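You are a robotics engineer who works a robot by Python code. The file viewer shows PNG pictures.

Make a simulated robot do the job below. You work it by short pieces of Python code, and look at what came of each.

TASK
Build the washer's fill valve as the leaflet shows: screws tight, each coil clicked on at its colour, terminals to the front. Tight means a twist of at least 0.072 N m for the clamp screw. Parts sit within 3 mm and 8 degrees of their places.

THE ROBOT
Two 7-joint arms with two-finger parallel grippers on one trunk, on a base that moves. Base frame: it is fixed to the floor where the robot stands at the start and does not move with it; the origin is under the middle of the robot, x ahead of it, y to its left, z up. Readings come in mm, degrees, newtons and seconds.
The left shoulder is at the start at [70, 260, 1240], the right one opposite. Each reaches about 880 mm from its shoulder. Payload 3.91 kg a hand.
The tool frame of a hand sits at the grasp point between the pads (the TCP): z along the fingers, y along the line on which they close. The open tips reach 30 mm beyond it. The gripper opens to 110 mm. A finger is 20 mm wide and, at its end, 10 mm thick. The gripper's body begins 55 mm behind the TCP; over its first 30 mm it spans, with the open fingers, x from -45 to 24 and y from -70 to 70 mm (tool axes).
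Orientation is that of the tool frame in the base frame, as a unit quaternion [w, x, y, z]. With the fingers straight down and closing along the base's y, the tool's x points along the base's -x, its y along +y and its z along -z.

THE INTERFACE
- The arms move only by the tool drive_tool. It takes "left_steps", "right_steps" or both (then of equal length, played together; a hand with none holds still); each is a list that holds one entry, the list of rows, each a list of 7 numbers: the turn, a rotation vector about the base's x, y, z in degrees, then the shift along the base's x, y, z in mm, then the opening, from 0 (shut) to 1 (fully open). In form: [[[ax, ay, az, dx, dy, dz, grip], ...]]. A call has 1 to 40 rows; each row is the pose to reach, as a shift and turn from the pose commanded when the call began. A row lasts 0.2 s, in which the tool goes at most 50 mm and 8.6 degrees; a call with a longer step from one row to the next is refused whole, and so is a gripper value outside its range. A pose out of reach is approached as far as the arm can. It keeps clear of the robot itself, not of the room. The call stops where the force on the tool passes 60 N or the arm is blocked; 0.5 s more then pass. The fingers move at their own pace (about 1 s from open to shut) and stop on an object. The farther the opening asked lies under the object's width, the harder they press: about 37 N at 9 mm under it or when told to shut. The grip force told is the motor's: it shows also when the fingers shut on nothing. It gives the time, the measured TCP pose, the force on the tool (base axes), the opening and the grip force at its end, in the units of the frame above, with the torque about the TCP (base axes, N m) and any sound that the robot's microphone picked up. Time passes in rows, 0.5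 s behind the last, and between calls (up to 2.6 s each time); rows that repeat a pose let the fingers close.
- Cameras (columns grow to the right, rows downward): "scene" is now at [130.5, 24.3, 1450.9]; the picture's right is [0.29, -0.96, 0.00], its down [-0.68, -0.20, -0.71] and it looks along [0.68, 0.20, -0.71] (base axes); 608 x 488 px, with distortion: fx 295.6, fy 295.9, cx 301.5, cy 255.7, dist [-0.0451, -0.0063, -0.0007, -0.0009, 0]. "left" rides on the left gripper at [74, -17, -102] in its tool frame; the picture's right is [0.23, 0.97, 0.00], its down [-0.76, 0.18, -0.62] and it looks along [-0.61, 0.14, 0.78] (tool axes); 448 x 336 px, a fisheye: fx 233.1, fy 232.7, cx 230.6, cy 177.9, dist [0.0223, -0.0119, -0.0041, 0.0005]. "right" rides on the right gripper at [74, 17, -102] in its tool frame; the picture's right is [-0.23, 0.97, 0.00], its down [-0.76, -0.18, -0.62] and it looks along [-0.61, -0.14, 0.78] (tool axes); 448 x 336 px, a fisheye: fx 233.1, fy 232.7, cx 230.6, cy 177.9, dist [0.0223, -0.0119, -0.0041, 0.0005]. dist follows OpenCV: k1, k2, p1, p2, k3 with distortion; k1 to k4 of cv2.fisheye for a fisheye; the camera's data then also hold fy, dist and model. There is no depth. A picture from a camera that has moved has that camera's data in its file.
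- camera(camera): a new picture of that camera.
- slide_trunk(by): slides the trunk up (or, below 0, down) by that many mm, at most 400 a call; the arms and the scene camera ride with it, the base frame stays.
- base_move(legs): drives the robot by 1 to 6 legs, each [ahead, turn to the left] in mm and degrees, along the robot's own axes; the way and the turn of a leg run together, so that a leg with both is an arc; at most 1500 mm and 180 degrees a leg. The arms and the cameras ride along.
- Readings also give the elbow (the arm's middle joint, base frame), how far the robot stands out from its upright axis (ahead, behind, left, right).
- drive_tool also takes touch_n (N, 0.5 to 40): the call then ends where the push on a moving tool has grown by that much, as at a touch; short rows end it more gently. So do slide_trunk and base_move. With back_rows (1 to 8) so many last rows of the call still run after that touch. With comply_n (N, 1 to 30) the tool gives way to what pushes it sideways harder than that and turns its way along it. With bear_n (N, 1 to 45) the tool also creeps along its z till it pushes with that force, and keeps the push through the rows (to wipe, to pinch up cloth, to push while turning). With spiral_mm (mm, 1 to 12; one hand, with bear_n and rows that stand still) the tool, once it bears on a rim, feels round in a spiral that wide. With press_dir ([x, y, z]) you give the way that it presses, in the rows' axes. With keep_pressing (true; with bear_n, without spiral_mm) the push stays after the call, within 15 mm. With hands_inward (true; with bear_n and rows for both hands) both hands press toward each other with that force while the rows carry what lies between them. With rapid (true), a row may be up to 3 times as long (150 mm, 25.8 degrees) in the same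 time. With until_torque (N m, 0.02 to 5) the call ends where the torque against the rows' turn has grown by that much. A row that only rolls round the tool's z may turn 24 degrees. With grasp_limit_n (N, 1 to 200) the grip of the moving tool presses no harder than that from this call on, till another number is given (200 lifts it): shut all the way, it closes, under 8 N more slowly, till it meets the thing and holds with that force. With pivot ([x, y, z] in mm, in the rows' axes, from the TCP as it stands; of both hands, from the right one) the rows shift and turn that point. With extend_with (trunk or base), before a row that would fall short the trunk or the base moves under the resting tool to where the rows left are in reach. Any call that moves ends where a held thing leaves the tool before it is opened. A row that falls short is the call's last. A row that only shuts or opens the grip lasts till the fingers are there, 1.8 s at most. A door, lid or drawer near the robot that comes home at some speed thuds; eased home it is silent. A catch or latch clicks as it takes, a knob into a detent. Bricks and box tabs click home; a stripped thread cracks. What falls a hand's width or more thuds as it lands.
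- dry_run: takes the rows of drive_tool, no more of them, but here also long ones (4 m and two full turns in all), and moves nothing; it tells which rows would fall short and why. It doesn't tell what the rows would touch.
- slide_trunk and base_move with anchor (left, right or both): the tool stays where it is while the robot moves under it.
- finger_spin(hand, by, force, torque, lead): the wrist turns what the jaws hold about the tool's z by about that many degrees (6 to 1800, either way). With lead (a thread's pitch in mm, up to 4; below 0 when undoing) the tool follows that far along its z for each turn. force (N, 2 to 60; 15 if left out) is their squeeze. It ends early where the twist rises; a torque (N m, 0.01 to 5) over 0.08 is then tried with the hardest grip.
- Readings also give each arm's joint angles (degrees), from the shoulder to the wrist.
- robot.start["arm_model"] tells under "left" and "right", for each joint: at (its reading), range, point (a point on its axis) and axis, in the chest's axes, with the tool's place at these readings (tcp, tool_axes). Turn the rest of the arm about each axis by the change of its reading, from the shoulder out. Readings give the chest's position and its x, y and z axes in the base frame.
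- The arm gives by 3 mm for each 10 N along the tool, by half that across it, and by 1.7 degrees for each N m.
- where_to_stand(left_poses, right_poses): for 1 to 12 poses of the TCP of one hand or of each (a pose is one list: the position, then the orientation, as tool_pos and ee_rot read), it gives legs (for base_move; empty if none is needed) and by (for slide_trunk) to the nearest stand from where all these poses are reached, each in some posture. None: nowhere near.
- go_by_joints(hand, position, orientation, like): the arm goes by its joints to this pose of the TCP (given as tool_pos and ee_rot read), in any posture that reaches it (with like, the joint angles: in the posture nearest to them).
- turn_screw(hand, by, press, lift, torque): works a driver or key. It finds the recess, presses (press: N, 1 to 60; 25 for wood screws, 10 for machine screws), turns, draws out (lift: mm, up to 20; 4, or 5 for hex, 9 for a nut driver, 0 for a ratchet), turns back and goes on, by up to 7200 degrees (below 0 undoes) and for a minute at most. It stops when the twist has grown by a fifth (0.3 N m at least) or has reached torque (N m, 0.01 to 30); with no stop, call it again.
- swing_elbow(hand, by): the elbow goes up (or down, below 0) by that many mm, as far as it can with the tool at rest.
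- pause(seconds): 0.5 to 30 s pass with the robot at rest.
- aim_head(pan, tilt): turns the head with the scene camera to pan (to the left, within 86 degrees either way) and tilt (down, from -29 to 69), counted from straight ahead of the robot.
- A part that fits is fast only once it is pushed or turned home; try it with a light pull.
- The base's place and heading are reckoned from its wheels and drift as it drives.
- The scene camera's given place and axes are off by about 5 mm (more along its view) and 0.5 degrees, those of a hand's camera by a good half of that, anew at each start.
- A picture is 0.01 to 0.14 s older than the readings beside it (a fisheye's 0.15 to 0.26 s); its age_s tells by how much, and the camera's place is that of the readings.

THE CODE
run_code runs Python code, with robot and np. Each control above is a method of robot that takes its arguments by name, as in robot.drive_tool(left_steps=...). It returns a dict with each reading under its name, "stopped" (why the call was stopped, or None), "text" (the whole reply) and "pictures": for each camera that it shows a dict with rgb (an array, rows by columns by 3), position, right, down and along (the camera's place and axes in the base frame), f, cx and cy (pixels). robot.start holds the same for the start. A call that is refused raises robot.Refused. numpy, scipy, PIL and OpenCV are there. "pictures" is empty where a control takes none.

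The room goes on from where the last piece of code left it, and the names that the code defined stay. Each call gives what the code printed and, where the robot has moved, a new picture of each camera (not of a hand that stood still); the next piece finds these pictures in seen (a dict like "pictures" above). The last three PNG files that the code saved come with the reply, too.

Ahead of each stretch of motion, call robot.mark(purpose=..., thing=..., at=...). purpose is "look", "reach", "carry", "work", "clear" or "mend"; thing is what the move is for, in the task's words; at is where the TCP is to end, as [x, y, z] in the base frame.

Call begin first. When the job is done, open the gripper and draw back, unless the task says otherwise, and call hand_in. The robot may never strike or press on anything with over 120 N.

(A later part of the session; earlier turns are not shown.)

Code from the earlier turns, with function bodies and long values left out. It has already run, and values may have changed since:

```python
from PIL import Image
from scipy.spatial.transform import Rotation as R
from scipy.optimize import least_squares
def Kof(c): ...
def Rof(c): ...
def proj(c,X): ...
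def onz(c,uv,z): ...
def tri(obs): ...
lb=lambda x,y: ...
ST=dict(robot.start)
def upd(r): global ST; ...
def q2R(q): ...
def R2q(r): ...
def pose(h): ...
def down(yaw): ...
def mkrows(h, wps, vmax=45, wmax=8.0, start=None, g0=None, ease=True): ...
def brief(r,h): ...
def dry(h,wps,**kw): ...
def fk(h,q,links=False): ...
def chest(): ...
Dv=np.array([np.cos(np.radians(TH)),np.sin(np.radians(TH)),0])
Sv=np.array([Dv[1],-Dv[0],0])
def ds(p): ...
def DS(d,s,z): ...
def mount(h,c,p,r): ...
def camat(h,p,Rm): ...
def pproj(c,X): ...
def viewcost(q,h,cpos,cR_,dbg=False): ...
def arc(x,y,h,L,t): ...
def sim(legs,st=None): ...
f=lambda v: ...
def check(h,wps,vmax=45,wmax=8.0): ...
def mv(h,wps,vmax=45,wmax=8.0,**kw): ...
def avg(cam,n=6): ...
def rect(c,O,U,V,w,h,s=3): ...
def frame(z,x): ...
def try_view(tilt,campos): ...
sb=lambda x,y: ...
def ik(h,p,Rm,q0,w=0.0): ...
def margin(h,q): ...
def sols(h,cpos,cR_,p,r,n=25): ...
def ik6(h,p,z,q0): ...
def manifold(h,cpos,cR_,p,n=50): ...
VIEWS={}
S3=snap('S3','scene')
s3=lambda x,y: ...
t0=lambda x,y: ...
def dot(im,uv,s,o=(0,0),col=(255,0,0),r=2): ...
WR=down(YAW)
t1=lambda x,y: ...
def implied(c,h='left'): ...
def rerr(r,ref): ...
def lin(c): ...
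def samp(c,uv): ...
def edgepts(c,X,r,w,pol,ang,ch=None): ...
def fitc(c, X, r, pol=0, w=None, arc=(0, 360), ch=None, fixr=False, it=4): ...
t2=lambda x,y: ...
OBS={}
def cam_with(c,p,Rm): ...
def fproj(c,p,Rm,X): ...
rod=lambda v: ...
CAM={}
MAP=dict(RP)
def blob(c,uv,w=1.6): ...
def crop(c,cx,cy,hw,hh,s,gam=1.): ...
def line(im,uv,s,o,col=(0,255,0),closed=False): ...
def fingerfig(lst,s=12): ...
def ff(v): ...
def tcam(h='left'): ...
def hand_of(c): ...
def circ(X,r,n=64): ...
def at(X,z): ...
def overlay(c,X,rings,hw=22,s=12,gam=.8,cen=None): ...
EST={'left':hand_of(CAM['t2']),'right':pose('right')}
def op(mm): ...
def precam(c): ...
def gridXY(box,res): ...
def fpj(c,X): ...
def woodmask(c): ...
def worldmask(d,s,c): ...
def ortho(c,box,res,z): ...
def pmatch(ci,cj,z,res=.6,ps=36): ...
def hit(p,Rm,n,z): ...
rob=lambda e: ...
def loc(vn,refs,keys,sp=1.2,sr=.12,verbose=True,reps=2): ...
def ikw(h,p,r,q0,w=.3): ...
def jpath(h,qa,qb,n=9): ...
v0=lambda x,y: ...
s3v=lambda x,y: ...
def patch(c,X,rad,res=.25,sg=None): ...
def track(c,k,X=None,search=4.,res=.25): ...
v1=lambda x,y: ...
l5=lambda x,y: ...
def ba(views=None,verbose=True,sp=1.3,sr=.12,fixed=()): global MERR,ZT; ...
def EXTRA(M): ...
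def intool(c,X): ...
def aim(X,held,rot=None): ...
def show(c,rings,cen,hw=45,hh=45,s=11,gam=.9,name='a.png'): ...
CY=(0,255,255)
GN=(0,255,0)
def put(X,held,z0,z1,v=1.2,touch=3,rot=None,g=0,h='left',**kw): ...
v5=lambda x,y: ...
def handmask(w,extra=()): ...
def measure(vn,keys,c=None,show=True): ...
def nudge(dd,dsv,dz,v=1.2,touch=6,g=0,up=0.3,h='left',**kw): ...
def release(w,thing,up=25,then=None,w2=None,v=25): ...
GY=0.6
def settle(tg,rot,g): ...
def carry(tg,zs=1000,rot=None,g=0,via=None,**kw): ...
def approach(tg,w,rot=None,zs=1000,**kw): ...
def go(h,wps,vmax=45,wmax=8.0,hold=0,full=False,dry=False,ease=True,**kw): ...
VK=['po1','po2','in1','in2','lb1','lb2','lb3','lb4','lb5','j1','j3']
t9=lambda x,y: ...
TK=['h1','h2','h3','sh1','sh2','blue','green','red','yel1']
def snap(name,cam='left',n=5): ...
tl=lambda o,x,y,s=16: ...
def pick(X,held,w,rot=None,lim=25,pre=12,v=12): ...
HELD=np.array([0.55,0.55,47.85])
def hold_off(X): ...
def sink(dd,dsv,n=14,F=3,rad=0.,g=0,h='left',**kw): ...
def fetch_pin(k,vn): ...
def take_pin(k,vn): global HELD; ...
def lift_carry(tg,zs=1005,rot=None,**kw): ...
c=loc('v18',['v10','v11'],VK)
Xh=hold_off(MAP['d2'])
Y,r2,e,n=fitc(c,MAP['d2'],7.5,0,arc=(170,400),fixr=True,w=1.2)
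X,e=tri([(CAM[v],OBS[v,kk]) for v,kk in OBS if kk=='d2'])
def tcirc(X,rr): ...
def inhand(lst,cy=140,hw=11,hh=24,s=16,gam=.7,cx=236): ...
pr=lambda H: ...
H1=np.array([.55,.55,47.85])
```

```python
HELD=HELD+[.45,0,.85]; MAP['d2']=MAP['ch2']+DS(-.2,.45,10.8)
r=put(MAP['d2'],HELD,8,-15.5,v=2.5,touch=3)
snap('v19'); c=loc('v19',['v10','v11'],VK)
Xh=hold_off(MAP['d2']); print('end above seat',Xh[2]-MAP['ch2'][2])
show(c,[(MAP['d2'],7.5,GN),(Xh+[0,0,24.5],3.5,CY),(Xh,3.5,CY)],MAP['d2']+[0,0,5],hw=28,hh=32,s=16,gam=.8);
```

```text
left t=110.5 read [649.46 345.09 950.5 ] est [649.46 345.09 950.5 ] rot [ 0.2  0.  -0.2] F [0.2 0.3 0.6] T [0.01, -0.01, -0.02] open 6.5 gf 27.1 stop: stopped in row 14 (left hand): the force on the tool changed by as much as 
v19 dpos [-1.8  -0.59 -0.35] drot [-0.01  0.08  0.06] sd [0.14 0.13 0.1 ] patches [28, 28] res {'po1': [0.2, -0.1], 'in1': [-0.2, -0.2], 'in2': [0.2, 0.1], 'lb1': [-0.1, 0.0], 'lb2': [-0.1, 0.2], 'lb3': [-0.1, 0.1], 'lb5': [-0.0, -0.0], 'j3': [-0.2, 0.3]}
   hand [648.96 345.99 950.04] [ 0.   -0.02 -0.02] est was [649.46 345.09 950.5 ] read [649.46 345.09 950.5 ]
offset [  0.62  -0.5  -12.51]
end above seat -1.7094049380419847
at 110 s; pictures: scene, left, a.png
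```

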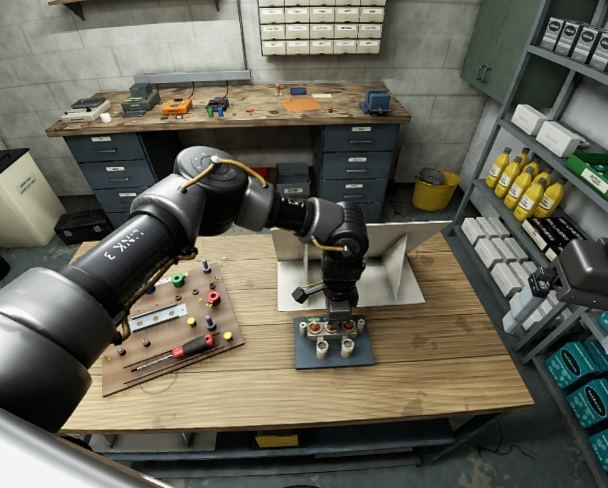

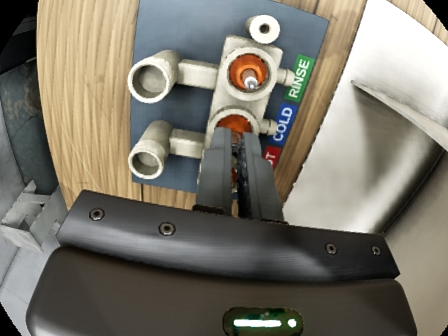

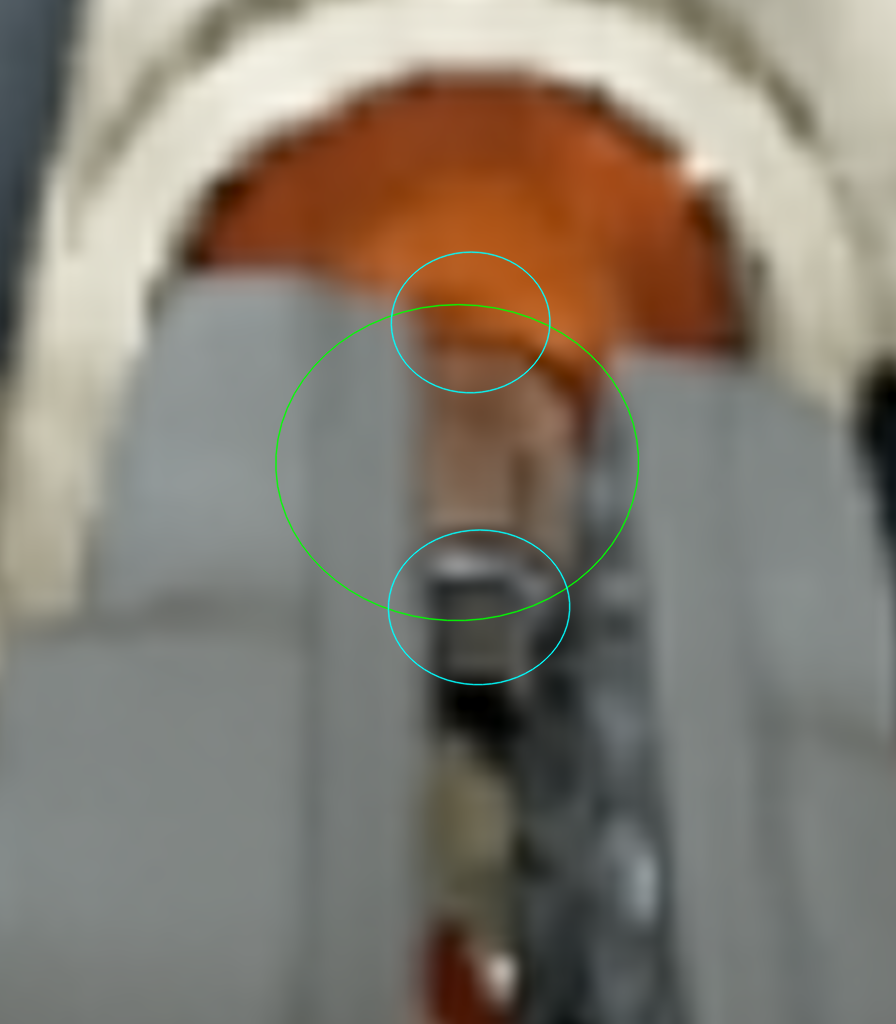

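```python
r=release(18,'pin (plunger)',up=28,then=[(DS(649,360,1000),WR,op(45))],v=25)
E0=EST['left']; snap('v20'); c=loc('v20',['v10','v13'],VK); EST['left']=E0
rings=[]
for k in('ch1','ch2'): X=MAP[k]; rings+=[(X+[0,0,8.5],7.5,GN),(X+[0,0,8.5+13.3],3.5,CY),(X+[0,0,8.5+20.8],1.5,CY)]
show(c,rings+[(MAP['ch3']+[0,0,8.5],7.5,GN)],MAP['ch2'],hw=40,hh=75,s=8,name='b.png')
fetch_pin('pin3','t14');
```

```text
left t=112.1 read [648.16 360.88 998.  ] est [ 649.  360. 1000.] rot [ 0.1  0.1 -0.2] F [-0.5 -0.9  0.9] T [0.03, 0.01, 0.03] open 45.1 gf 0.1 stop: 
v20 dpos [-0.34 -2.5  -3.04] drot [-0.24  0.06 -0.01] sd [0.21 0.14 0.12] patches [33, 40] res {'po2': [0.2, -0.1], 'in1': [-0.2, -0.3], 'lb1': [-0.0, 0.0], 'lb2': [-0.0, 0.2], 'lb3': [-0.1, 0.0], 'lb4': [-0.1, 0.1], 'lb5': [-0.1, 0.0], 'j3': [0.2, 0.2]}
   hand [648.45 358.27 996.38] [-0.16  0.08 -0.05] est was [ 649.  360. 1000.] read [648.16 360.88 998.  ]
left t=115.6 read [820.87  14.09 937.7 ] est [821.6  12.9 938.5] rot [-0.   0.2  0. ] F [-0.6  0.5  0.4] T [0.03, -0.01, -0.01] open 19.7 gf 0.0 stop: 
t14 dpos [ 0.41 -1.31 -0.41] drot [-0.01 -0.04 -0.1 ] sd [0.08 0.11 0.07] patches [51, 35] res {'sh2': [-0.2, 0.1], 'red': [0.2, -0.3], 'yel1': [0.6, 0.0]}
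   hand [822.02  12.12 937.98] [0.01 0.05 0.08] est was [821.6  12.9 938.5] read [820.87  14.09 937.7 ]
pin3 fit [-0.39 -0.43  0.  ] 0.20446289511757237 48
at 116 s; pictures: scene, left, b.png, a.png
```

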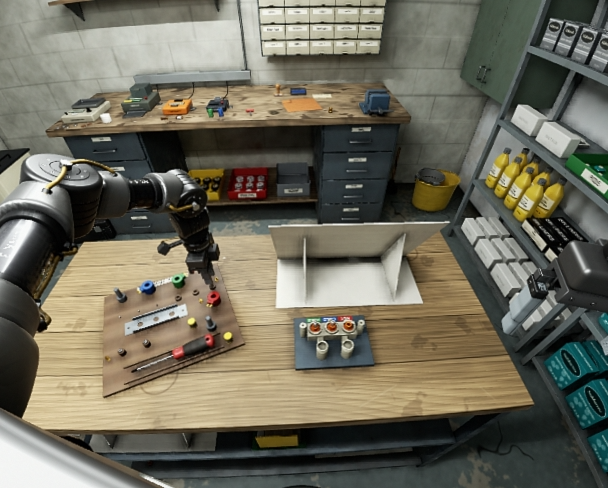

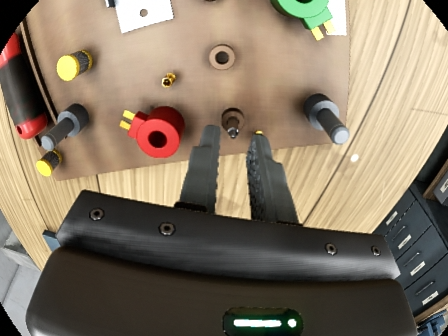

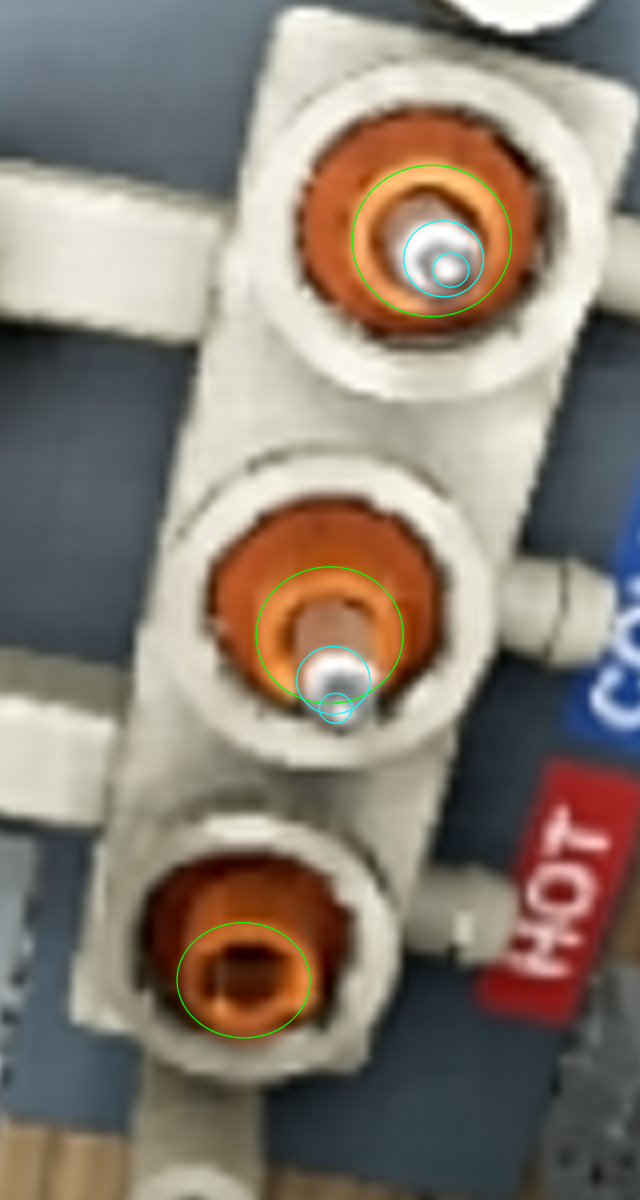

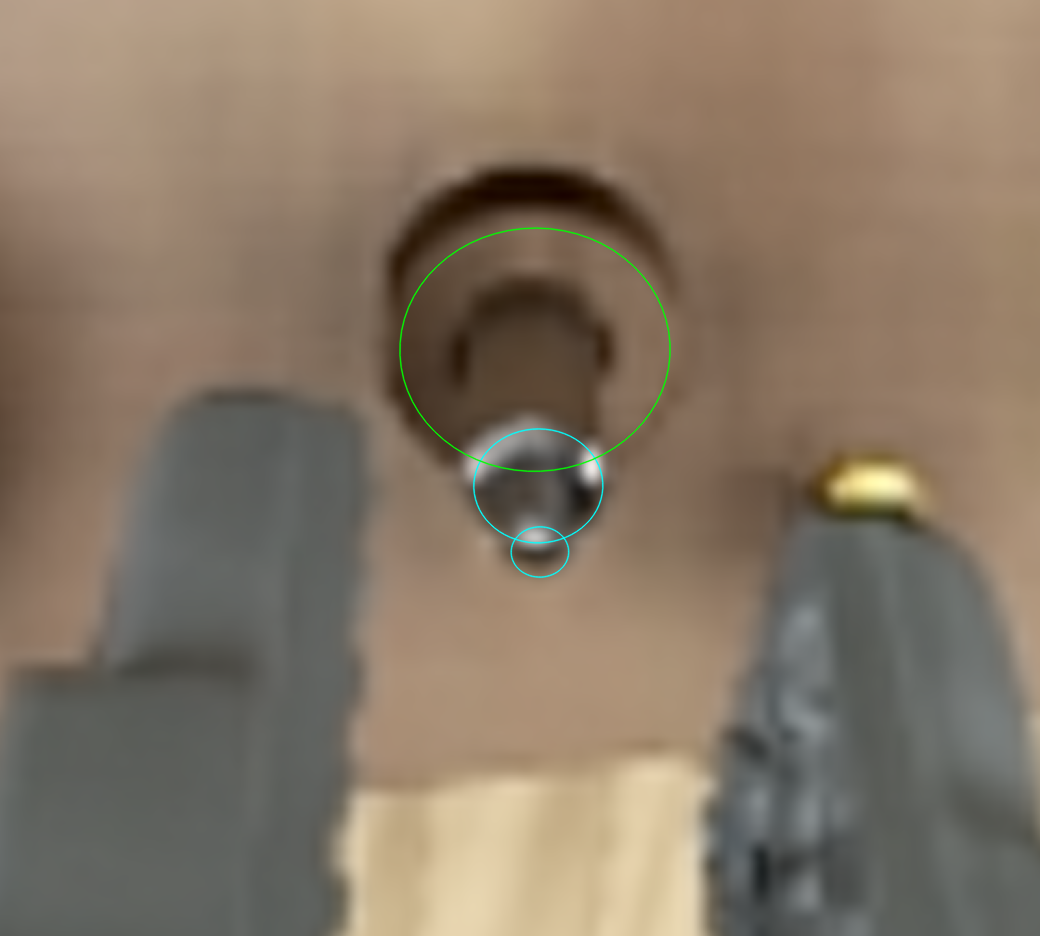

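```python
MAP['spr1']=DS(605,-212,880)
ims=[]
lst=[('t9','spr2'),('t12','spr2'),('t14','spr2'),('t9','spr3'),('t1','spr1'),('t2','spr1'),('t4','spr1'),('t5','spr1')]
for vn,k in lst:
    u=proj(CAM[vn],at(MAP[k],874)); im,o=crop(CAM[vn],u[0],u[1],12,14,16,.8); ims.append(im); print(vn,k,o)
Image.fromarray(np.vstack([np.hstack(ims[:4]),np.hstack(ims[4:])])).save('a.png')
```

```text
t9 spr2 (218, 75)
t12 spr2 (173, 120)
t14 spr2 (156, 65)
t9 spr3 (276, 115)
t1 spr1 (221, 51)
t2 spr1 (259, 76)
t4 spr1 (271, 90)
t5 spr1 (107, 116)
at 116 s; pictures: a.png
```

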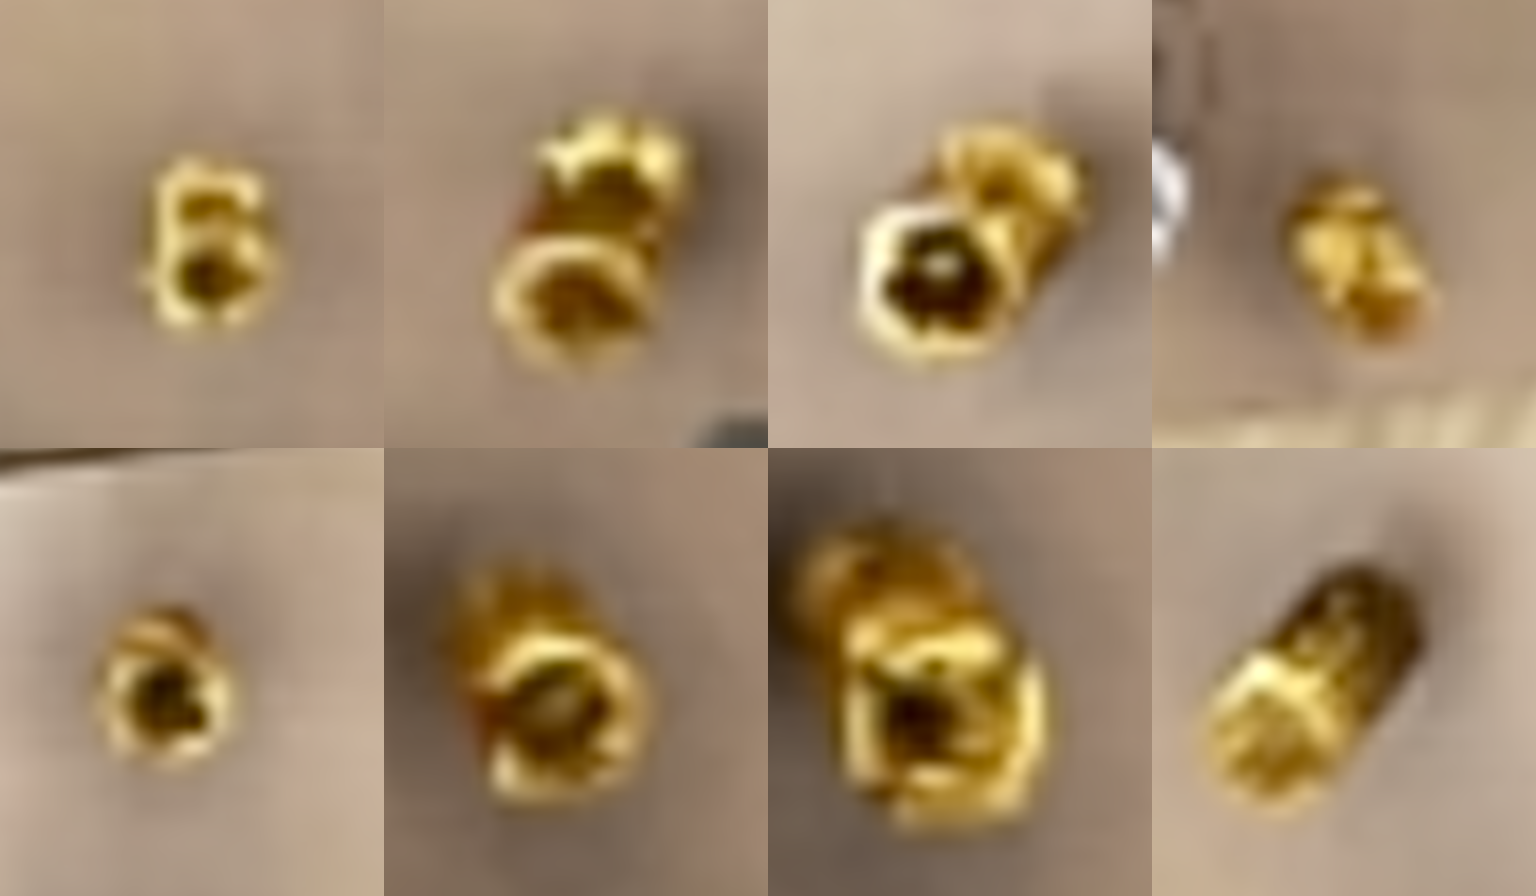

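```python
from scipy.spatial import ConvexHull
def softhull(uv,box,blur=.7):
    y,x=np.mgrid[box[1]:box[3],box[0]:box[2]]; eq=ConvexHull(uv).equations
    d=(eq[:,0,None,None]*x+eq[:,1,None,None]*y+eq[:,2,None,None]).max(0)
    return 1/(1+np.exp(np.clip(d/(blur*.55),-30,30)))
def goldness(im):
    r,g,b=im[...,0],im[...,1],im[...,2]; return ((r+g)/2-b)/((r+g)/2+25)
def cylfit(obs,X,r,z0,z1,free='xyrz',feat=goldness):
    data=[]
    for c in obs:
        uv=proj(c,np.r_[circ(at(X,z0),r+2.5,16),circ(at(X,z1),r+2.5,16)]); box=(int(uv[:,0].min()),int(uv[:,1].min()),int(uv[:,0].max())+2,int(uv[:,1].max())+2)
        f=feat(lin(c)[box[1]:box[3],box[0]:box[2]]); ring=np.r_[f[0],f[-1],f[:,0],f[:,-1]]; bg=np.median(ring); fg=np.percentile(f,88)
        data.append((c,box,np.clip((f-bg)/((fg-bg)*.75),0,1)))
    def un(v): return np.array([X[0]+v[0],X[1]+v[1],0]),r+v[2]*('r' in free),z1+v[3]*('z' in free)
    def f(v):
        Y,rr,zz=un(v); pts=np.r_[circ(at(Y,z0),rr,24)[:-1],circ(at(Y,zz),rr,24)[:-1]]
        return np.concatenate([(softhull(fpj(c,pts),box)-m).ravel() for c,box,m in data]+[v[2:]*.01])
    o=least_squares(f,np.zeros(4),diff_step=None,x_scale=1.); Y,rr,zz=un(o.x); return at(Y,zz),rr,float(np.sqrt((o.fun**2).mean()))
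TZ=866.5
for k,vs in[('spr2',['t9','t12','t14']),('spr1',['t1','t2','t3','t4','t5','t6'])]:
    X,rr,e=cylfit([CAM[v] for v in vs],MAP[k],3.6,TZ,880); X,rr,e=cylfit([CAM[v] for v in vs],X,rr,TZ,X[2]); print(k,ds(X),rr,e); MAP[k]=X
    for v in vs: print('   ',v,ds(cylfit([CAM[v]],X,rr,TZ,X[2],'xy')[0]-X))
X,rr,e=cylfit([CAM['t9']],MAP['spr3'],3.6,TZ,MAP['spr2'][2],'xy'); MAP['spr3']=X; print(ds(X))
```

```text
spr2 [769.52 -10.94 878.78] 4.239047713897641 0.1494391349327146
    t9 [-0.49  0.02  0.  ]
    t12 [-0.11  0.27  0.  ]
    t14 [ 0.37 -0.28  0.  ]
spr1 [ 602.16 -211.81  880.19] 4.064962048201604 0.10178077979511858
    t1 [-0.11 -0.53  0.  ]
    t2 [-0.02 -0.1   0.  ]
    t3 [-0.12 -0.    0.  ]
    t4 [0.1  0.01 0.  ]
    t5 [-0.17  0.26  0.  ]
    t6 [0.04 0.09 0.  ]
[845.72  22.31 878.78]
at 116 s; pictures: none, as the robot has not moved
```

```python
MAP['pin3']=DS(821.9,12.4,891); X=MAP['pin3']
pick(X,np.array([0,GY,23.5]),13.5,pre=14,v=8)
snap('t15'); c=loc('t15',['t9','t14'],TK); b=intool(c,X); print('before grip',b); HELD=np.array([b[0],.55,b[2]+24.5]); assert 5.5<ST['left_opening']<7.5
MAP['d3']=MAP['ch3']+DS(.3,0,8.5)
robot.mark(purpose='carry',thing='pin (plunger)',at=list(aim(MAP['d3']-[0,0,11],HELD)))
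r=lift_carry(aim(MAP['d3']+[0,0,15]-1.0*Sv,HELD))
snap('v21'); c=loc('v21',['v13','v6'],VK)
Xh=hold_off(MAP['d3'])
Y,r2,e,n=fitc(c,MAP['d3'],7.5,0,arc=(170,400),fixr=True,w=1.2); print('boss',ds(Y-MAP['ch3']),round(e,2),n)
show(c,[(MAP['d3'],7.5,GN),(Xh,3.5,CY),(Xh+[0,0,24.5],3.5,CY),(MAP['ch3'],13.2,GN)],MAP['d3']+[0,0,10],hw=28,hh=32,s=16,gam=.9,name='b.png')
inhand([('t15',pr(HELD)),('v21',pr(HELD))])
```

```text
left t=117.9 read [820.78  12.52 913.5 ] est [821.3  12.4 914.5] rot [0.1 0.1 0. ] F [-0.3  0.3  0. ] T [0.04, 0.01, 0.02] open 6.3 gf 33.7 stop: 
t15 dpos [ 0.11 -0.55 -0.41] drot [-0.06  0.09  0.  ] sd [0.07 0.09 0.07] patches [37, 51] res {'sh2': [-0.2, 0.2], 'red': [0.2, -0.3], 'yel1': [0.7, 0.0]}
   hand [820.95  12.28 914.25] [0.03 0.01 0.13] est was [821.3  12.4 914.5] read [820.78  12.52 913.5 ]
before grip [-0.14  0.94 23.25]
left t=121.9 read [648.18 387.17 973.3 ] est [648.98 386.35 975.04] rot [0.1 0.1 0. ] F [-1.2 -0.4 -0.9] T [0.03, 0.01, -0.02] open 6.3 gf 34.1 stop: 
v21 dpos [0.04 0.6  0.61] drot [-0.11  0.02  0.02] sd [0.25 0.16 0.12] patches [32, 39] res {'in2': [-0.1, -0.2], 'lb1': [0.0, -0.0], 'lb2': [-0.2, 0.1], 'lb3': [0.1, -0.0], 'lb4': [0.1, 0.0], 'j3': [0.1, -0.1]}
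   hand [648.73 387.8  976.17] [ 0.01 -0.07  0.15] est was [648.98 386.35 975.04] read [648.18 387.17 973.3 ]
offset [-0.31  0.45 16.13]
boss [ 0.55 -0.14  8.5 ] 0.15 60
at 122 s; pictures: scene, left, b.png, a.png
```

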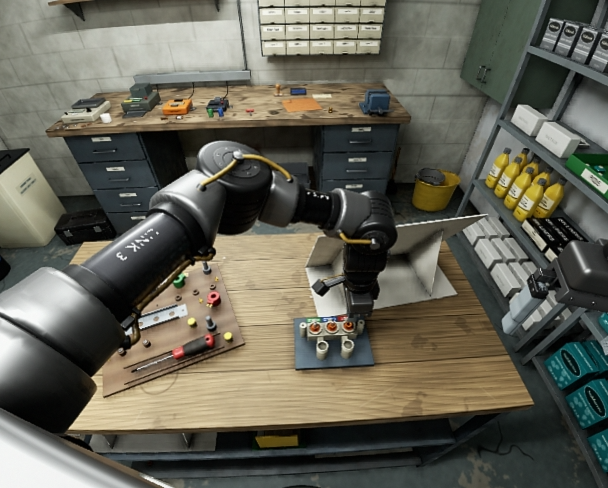

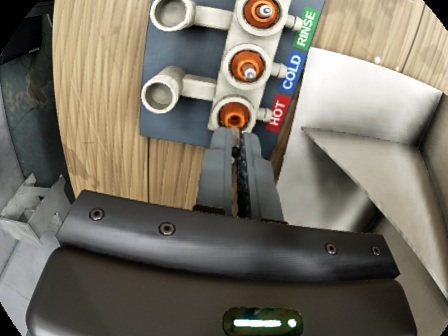

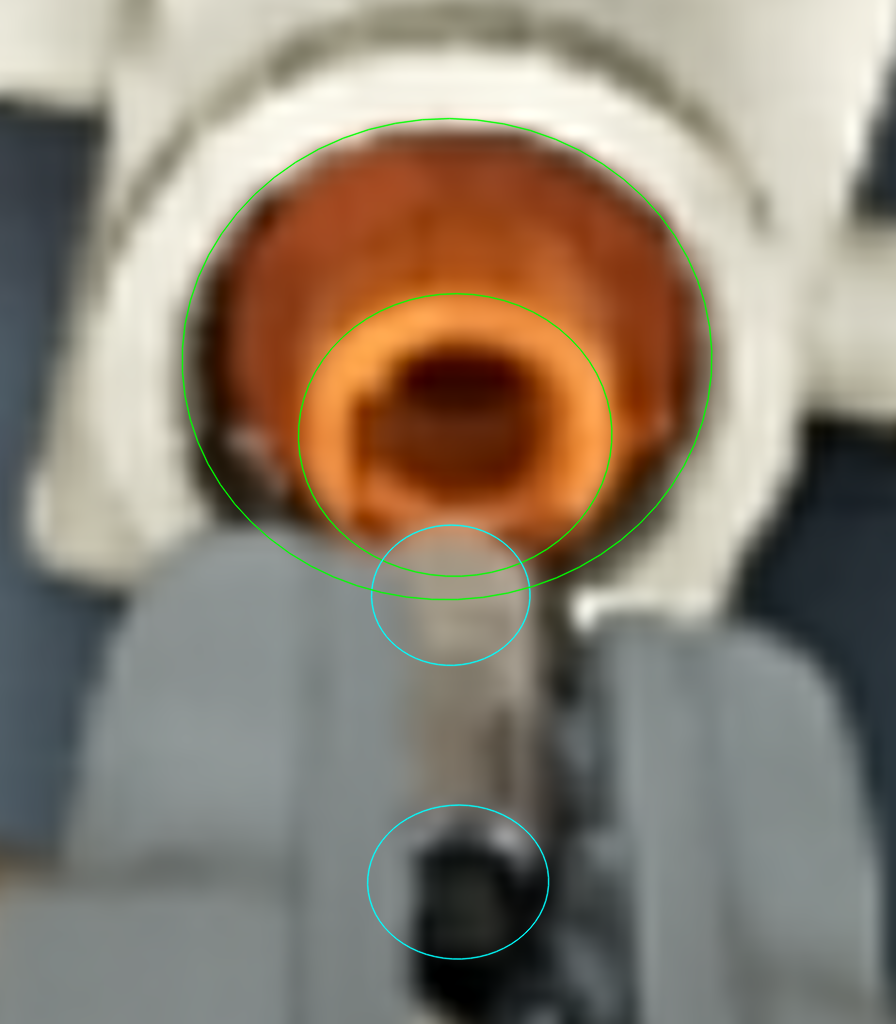

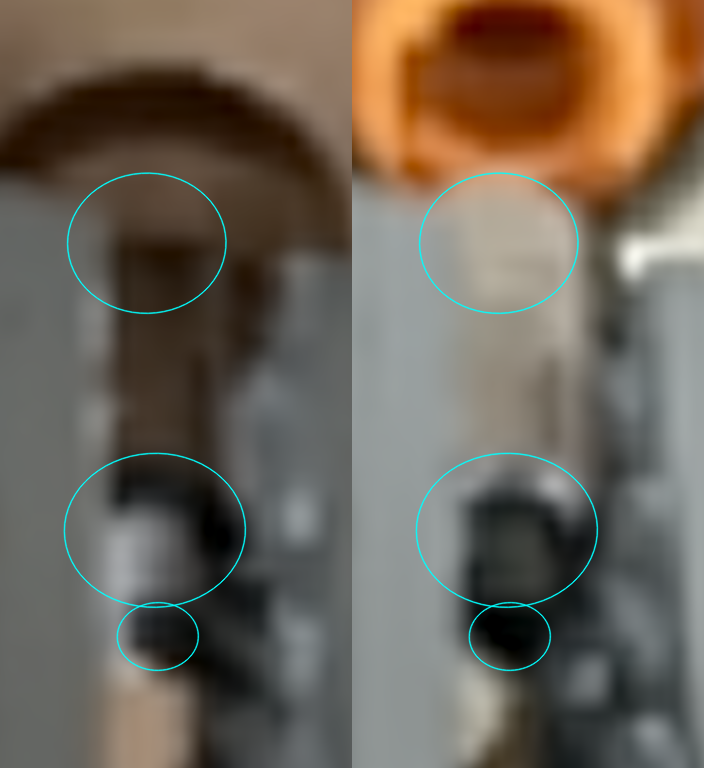

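```python
S4=snap('S4','scene')
a,o=crop(S3,385,268,120,62,6); b,o=crop(S4,385,268,120,62,6); print(o); Image.fromarray(np.vstack([a,b])).save('a.png')
print(S3['position'],S4['position'],S3['along'],S4['along'],ST['robot x, y, heading'],ST['chest position'])
```

```text
(265, 206)
[ 336.7 -135.6 1551.6] [ 336.6 -135.1 1561.6] [ 0.66  0.26 -0.71] [ 0.66  0.25 -0.71] [207.4, -167.0, 4.5] [208.3, -169.4, 1350.1]
at 122 s; pictures: a.png
```

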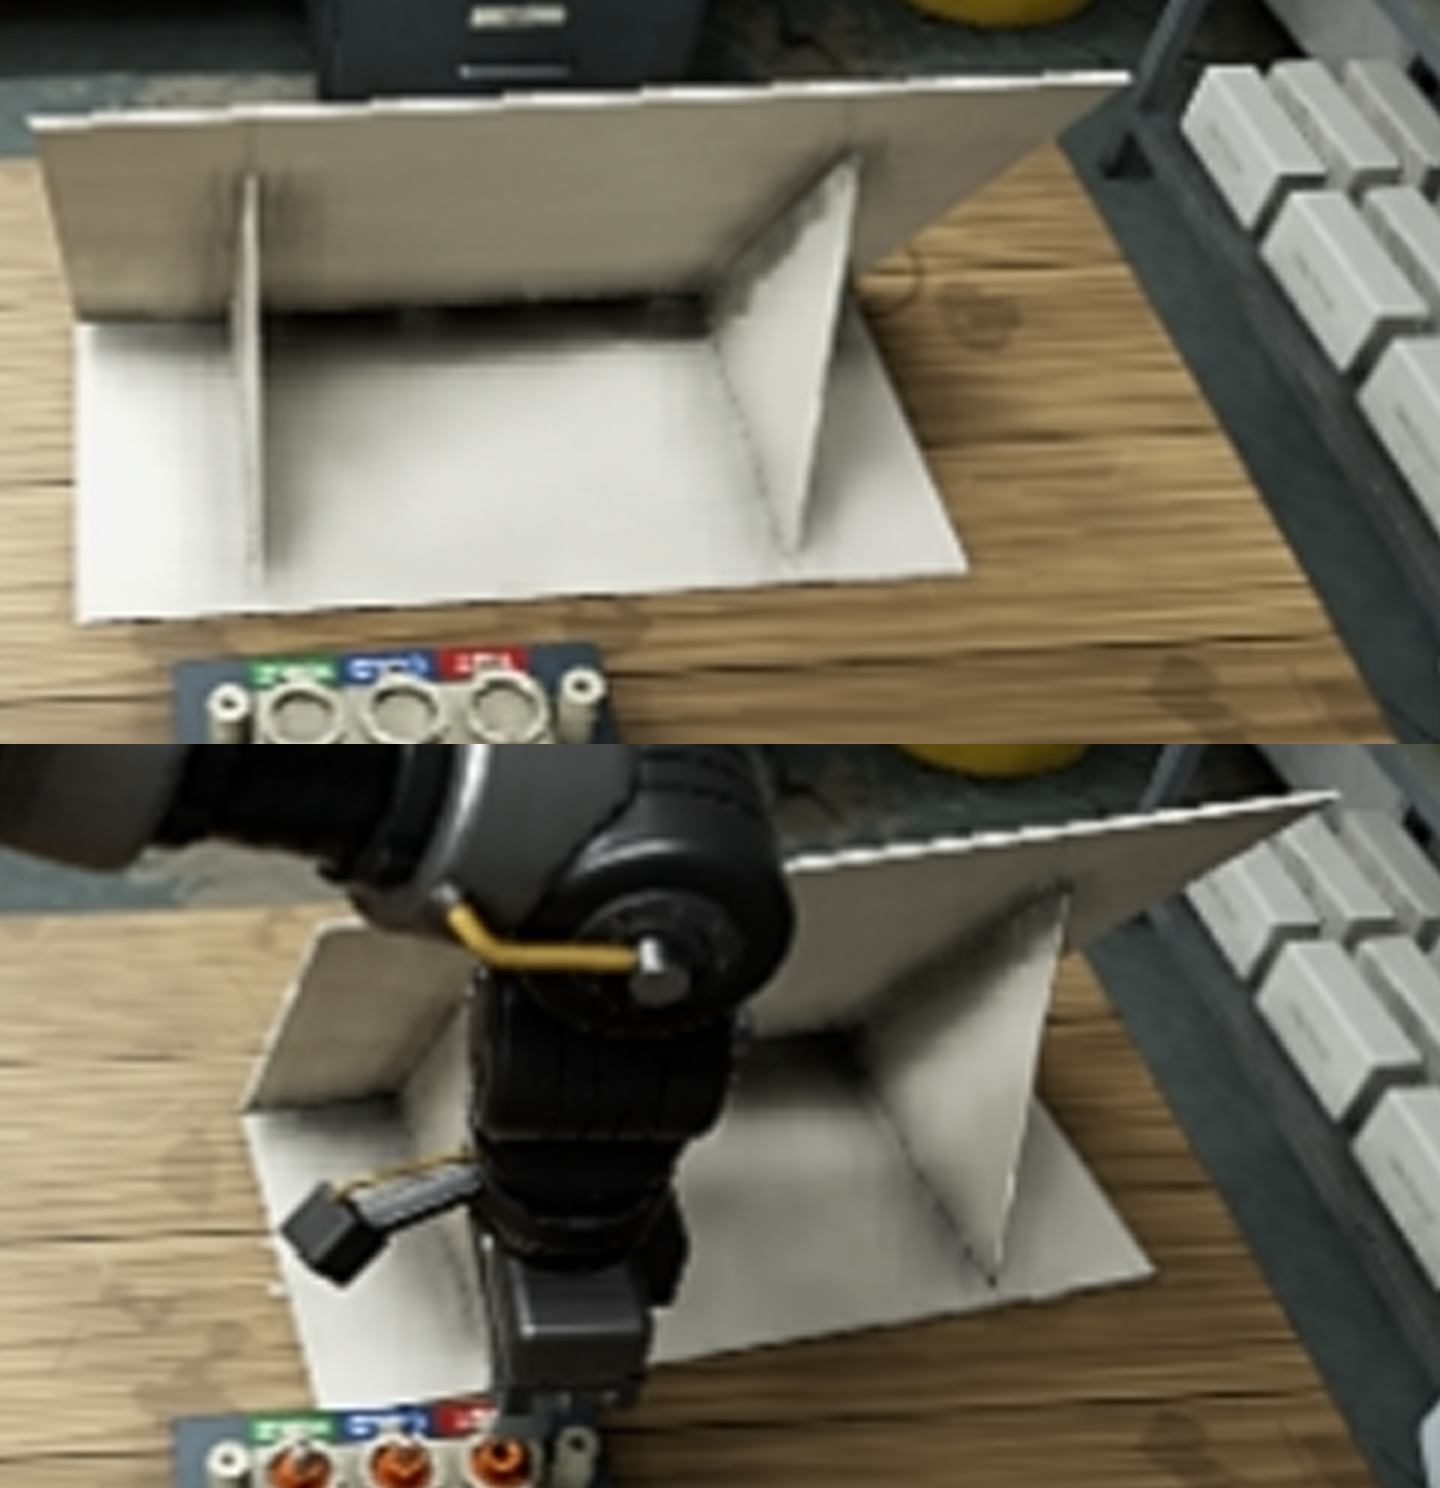

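```python
dS=CAM['S3']['position']-S3['position']; dR=Rof(CAM['S3'])@Rof(S3).T
def scam(c): return cam_with(c,c['position']+dS,dR@Rof(c))
c3,c4=CAM['S3'],scam(S4); sx=lambda x,y:(265+x/6-.5,206+(y%744)/6-.5)
ZS=859
old={'nl':onz(c3,sx(77,622),ZS),'nr':onz(c3,sx(968,571),ZS),'fl':onz(c3,sx(77,325),ZS),'tl':onz(c3,sx(30,122),1115),'tr':onz(c3,sx(1130,76),1115)}
new={'nl':onz(c4,sx(318,1410),ZS),'nr':onz(c4,sx(1156,1273),ZS),'fl':onz(c4,sx(243,1115),ZS),'tl':onz(c4,sx(320,930),1115),'tr':onz(c4,sx(1338,793),1115)}
for k in old: print(k,ds(old[k]),ds(new[k]),np.linalg.norm(new[k]-old[k]).round(0))
for nm,D_ in(('old',old),('new',new)):
    v=ds(D_['nr']-D_['nl']); print(nm,'angle',np.degrees(np.arctan2(v[0],v[1])),'centre',ds((D_['nr']+D_['fl'])/2))
print('hand cam: base corner',ds(onz(CAM['v21'],(308,49),ZS)),'gusset foot',ds(onz(CAM['v21'],(302,127),ZS)))
```

```text
nl [732.49 207.12 859.  ] [709.88 317.12 859.  ] 112.0
nr [739.27 628.77 859.  ] [765.58 737.08 859.  ] 111.0
fl [923.13 204.71 859.  ] [894.53 292.54 859.  ] 92.0
tl [ 782.16  205.13 1115.  ] [ 751.58  312.75 1115.  ] 112.0
tr [ 789.56  635.12 1115.  ] [ 815.94  740.11 1115.  ] 108.0
old angle 0.9207219922502593 centre [831.2  416.74 859.  ]
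new angle 7.55489926097351 centre [830.05 514.81 859.  ]
hand cam: base corner [704.08 321.15 859.  ] gusset foot [727.19 399.89 859.  ]
at 122 s; pictures: none, as the robot has not moved
```

```python
def put2(X,z0,z1,v=2.5,touch=3,held=None,gain=.4,cap=.5,**kw):
    held=HELD if held is None else held; p,r_=EST['left']; off=(p+r_.apply(held)-X)*[1,1,0]; n=np.linalg.norm(off)
    keep=off/n*min(gain*n,cap); print('correct by',ds(keep-off)[:2])
    return go('left',[(aim(X+keep+[0,0,z0],held,r_),r_,0),(aim(X+keep+[0,0,z1],held,r_),r_,0)],vmax=v,touch_n=touch,**kw)
MAP['d3']=MAP['ch3']+DS(.45,-.1,8.5); HELD=HELD+[-.15,0,0]
r=put2(MAP['d3'],8,-14)
snap('v22'); c=loc('v22',['v13','v6'],VK)
Xh=hold_off(MAP['d3']); print('end above seat',Xh[2]-MAP['ch3'][2])
show(c,[(MAP['d3'],7.5,GN),(Xh+[0,0,24.5],3.5,CY),(Xh,3.5,CY)],MAP['d3']+[0,0,5],hw=28,hh=32,s=16,gam=.8);
```

```text
correct by [ 0.27 -0.42]
left t=124.3 read [649.08 386.59 958.7 ] est [649.08 386.59 958.7 ] rot [0.1 0.1 0. ] F [-1.  -0.7 -0.2] T [0.01, 0.0, -0.02] open 6.3 gf 34.6 stop: stopped in row 10 (left hand): the force on the tool changed by as much as 
v22 dpos [-0.61  0.04 -1.28] drot [-0.06 -0.02 -0.07] sd [0.21 0.13 0.11] patches [32, 36] res {'in2': [-0.3, -0.2], 'lb1': [0.0, 0.1], 'lb2': [-0.2, 0.1], 'lb3': [0.0, -0.1], 'lb4': [0.1, 0.0], 'j3': [0.1, -0.0]}
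   hand [649.75 387.55 959.4 ] [-0.01 -0.05  0.15] est was [649.08 386.59 958.7 ] read [649.08 386.59 958.7 ]
offset [ 0.57  0.46 -0.64]
end above seat 7.864081665971867
at 124 s; pictures: scene, left, a.png
```

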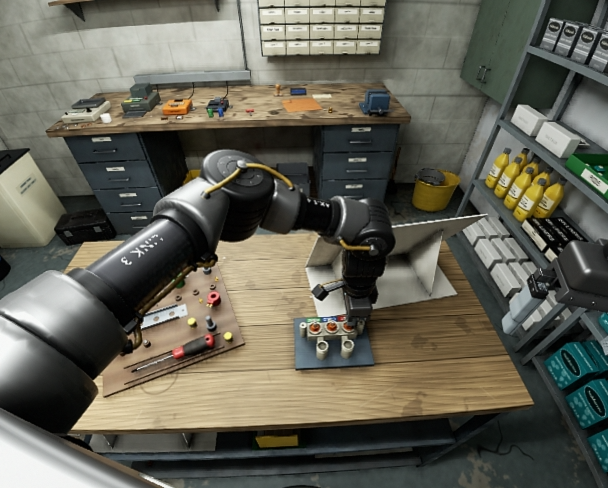

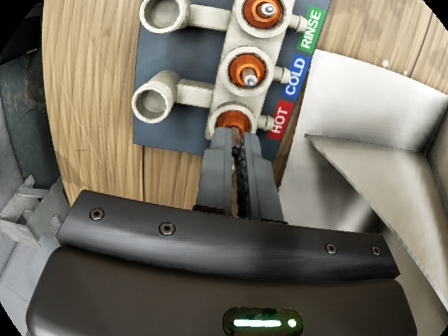

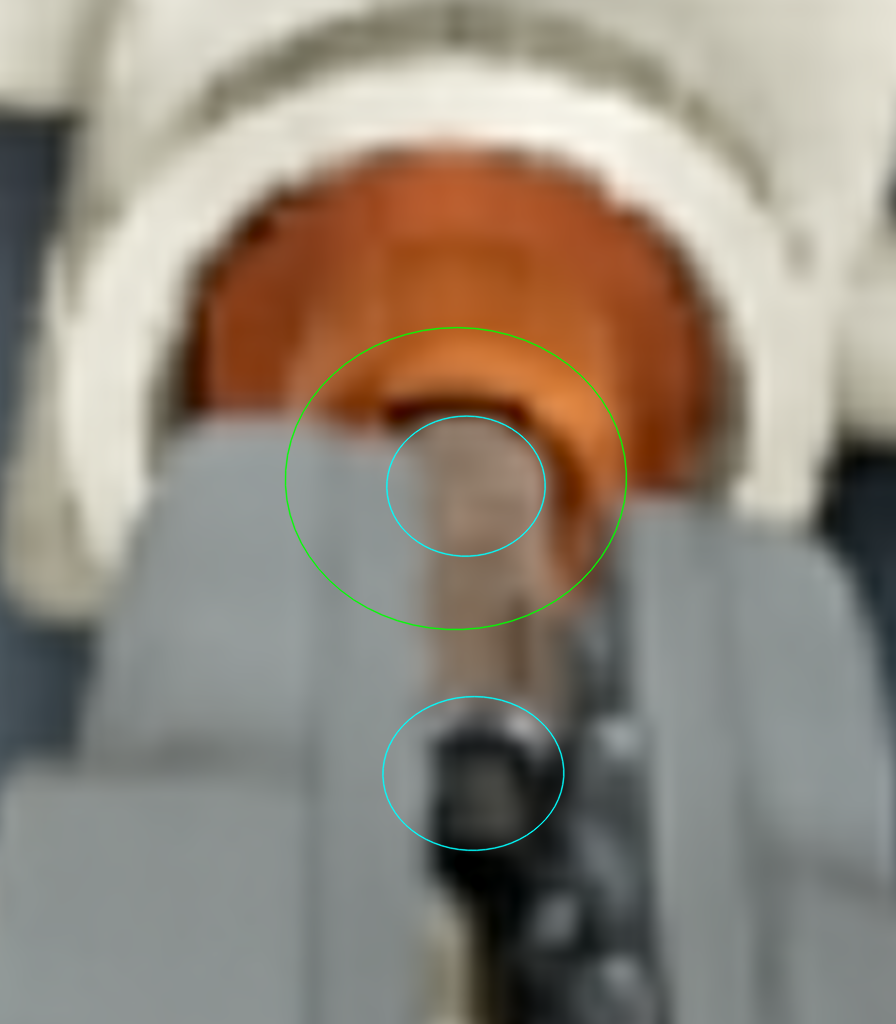

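```python
r=sink(-.4,-.5,n=13)
snap('v23'); c=loc('v23',['v13','v6'],VK)
Xh=hold_off(MAP['d3']); print('end above seat',Xh[2]-MAP['ch3'][2])
show(c,[(MAP['d3'],7.5,GN),(Xh+[0,0,24.5],3.5,CY)],MAP['d3']+[0,0,5],hw=28,hh=32,s=16,gam=.8);
```

```text
sink t=127.1 [649.39 385.63 950.  ] F [-0.2 -0.8  3.2] open 6.3 None
v23 dpos [ 0.09  0.22 -0.55] drot [-0.09  0.1  -0.08] sd [0.2  0.13 0.11] patches [30, 33] res {'in2': [-0.3, -0.2], 'lb1': [-0.0, 0.1], 'lb3': [0.0, -0.0], 'lb4': [0.0, 0.0], 'j3': [-0.3, -0.0]}
   hand [649.   386.67 949.26] [-0.03 -0.05  0.18] est was [649.39 385.63 950.  ] read [649.39 385.63 950.  ]
offset [ -0.17  -0.4  -10.78]
end above seat -2.2802503403473793
at 127 s; pictures: scene, left, a.png
```

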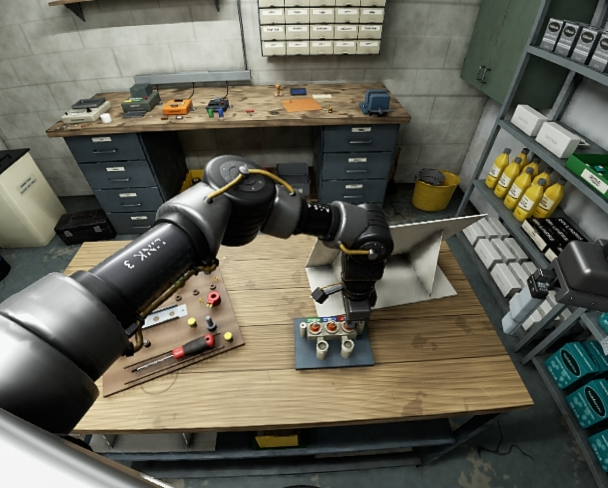

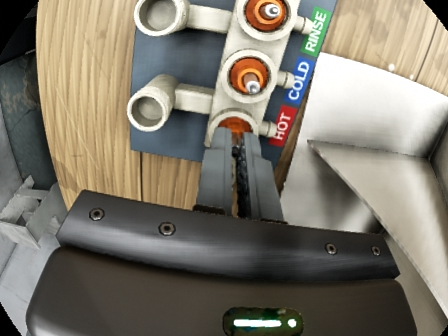

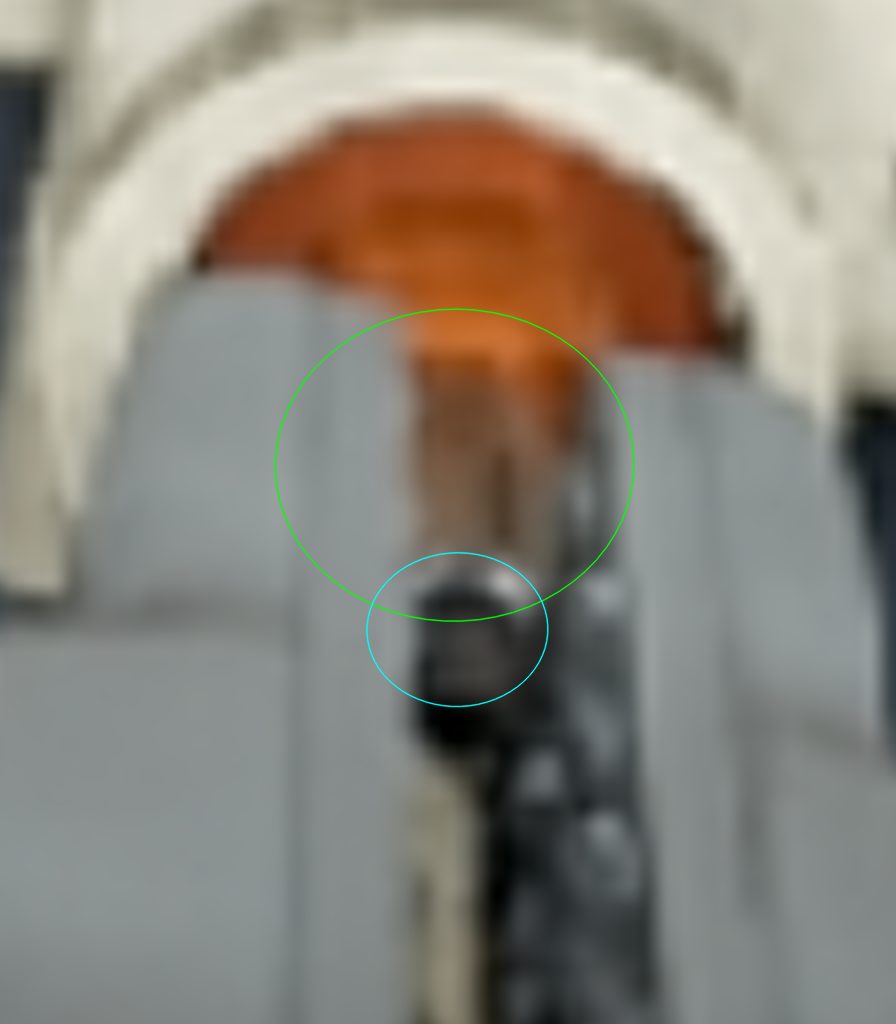

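```python
r=release(18,'pin (plunger)',up=28,then=[(DS(645,387,1005),WR,op(40))],v=25)
E0=EST['left']; snap('v24'); c=loc('v24',['v13','v20'],VK); EST['left']=E0
rings=[]
for k in('ch1','ch2','ch3'): X=MAP[k]; rings+=[(X+[0,0,8.5],7.5,GN),(X+[0,0,8.5+13.3],3.5,CY),(X+[0,0,8.5+20.8],1.5,CY)]
show(c,rings,MAP['ch2']+[0,0,10],hw=40,hh=65,s=9,name='b.png')
def panelrot(ang,tilt=34):
    e=np.sin(np.radians(ang))*Dv+np.cos(np.radians(ang))*Sv; n=np.cos(np.radians(ang))*Dv-np.sin(np.radians(ang))*Sv
    return frame(np.sin(np.radians(tilt))*n-np.array([0,0,np.cos(np.radians(tilt))]),-e)
RP1=panelrot(7.8); G=DS(773,470,1117); pre=G-RP1.apply([0,0,70])
robot.mark(purpose='mend',thing='leaflet stand',at=list(G))
r=go('left',[(DS(635,392,1130),WR,op(60)),(DS(675,440,1205),R.from_rotvec((RP1*WR.inv()).as_rotvec()*.7)*WR,op(60)),(pre,RP1,op(60))],dry=True,hold=1); print(ST['left_joint angles'])
c=snap('m0'); S5=snap('S5','scene'); im,o=crop(c,230,130,150,120,4.5); Image.fromarray(im).save('a.png'); print(o)
```

```text
left t=128.9 read [ 644.7   386.64 1003.  ] est [ 645.  387. 1005.] rot [-0.   0.2  0. ] F [-0.5 -1.  -0.1] T [0.01, 0.01, 0.0] open 40.4 gf 0.0 stop: 
v24 dpos [-1.77 -0.14 -0.09] drot [-0.12  0.01  0.06] sd [0.23 0.16 0.12] patches [42, 40] res {'po2': [0.1, -0.2], 'in2': [-0.3, -0.2], 'lb1': [0.0, 0.0], 'lb2': [-0.2, 0.2], 'lb3': [-0.0, 0.0], 'lb4': [0.0, 0.1], 'j3': [0.4, -0.3]}
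   hand [ 645.1   386.35 1003.72] [-0.16  0.07  0.15] est was [ 645.  387. 1005.] read [ 644.7   386.64 1003.  ]
left t=131.4 read [ 733.77  475.2  1172.8 ] est [ 734.22  475.31 1175.03] rot [ 2.9 34.   7.1] F [-0.3 -0.3  0.3] T [-0.03, -0.01, -0.01] open 60.4 gf 0.0 stop: 
[111.0, -22.0, -126.4, 57.6, -72.3, 7.0, 105.3]
(80, 10)
at 131 s; pictures: scene, left, b.png, a.png
```

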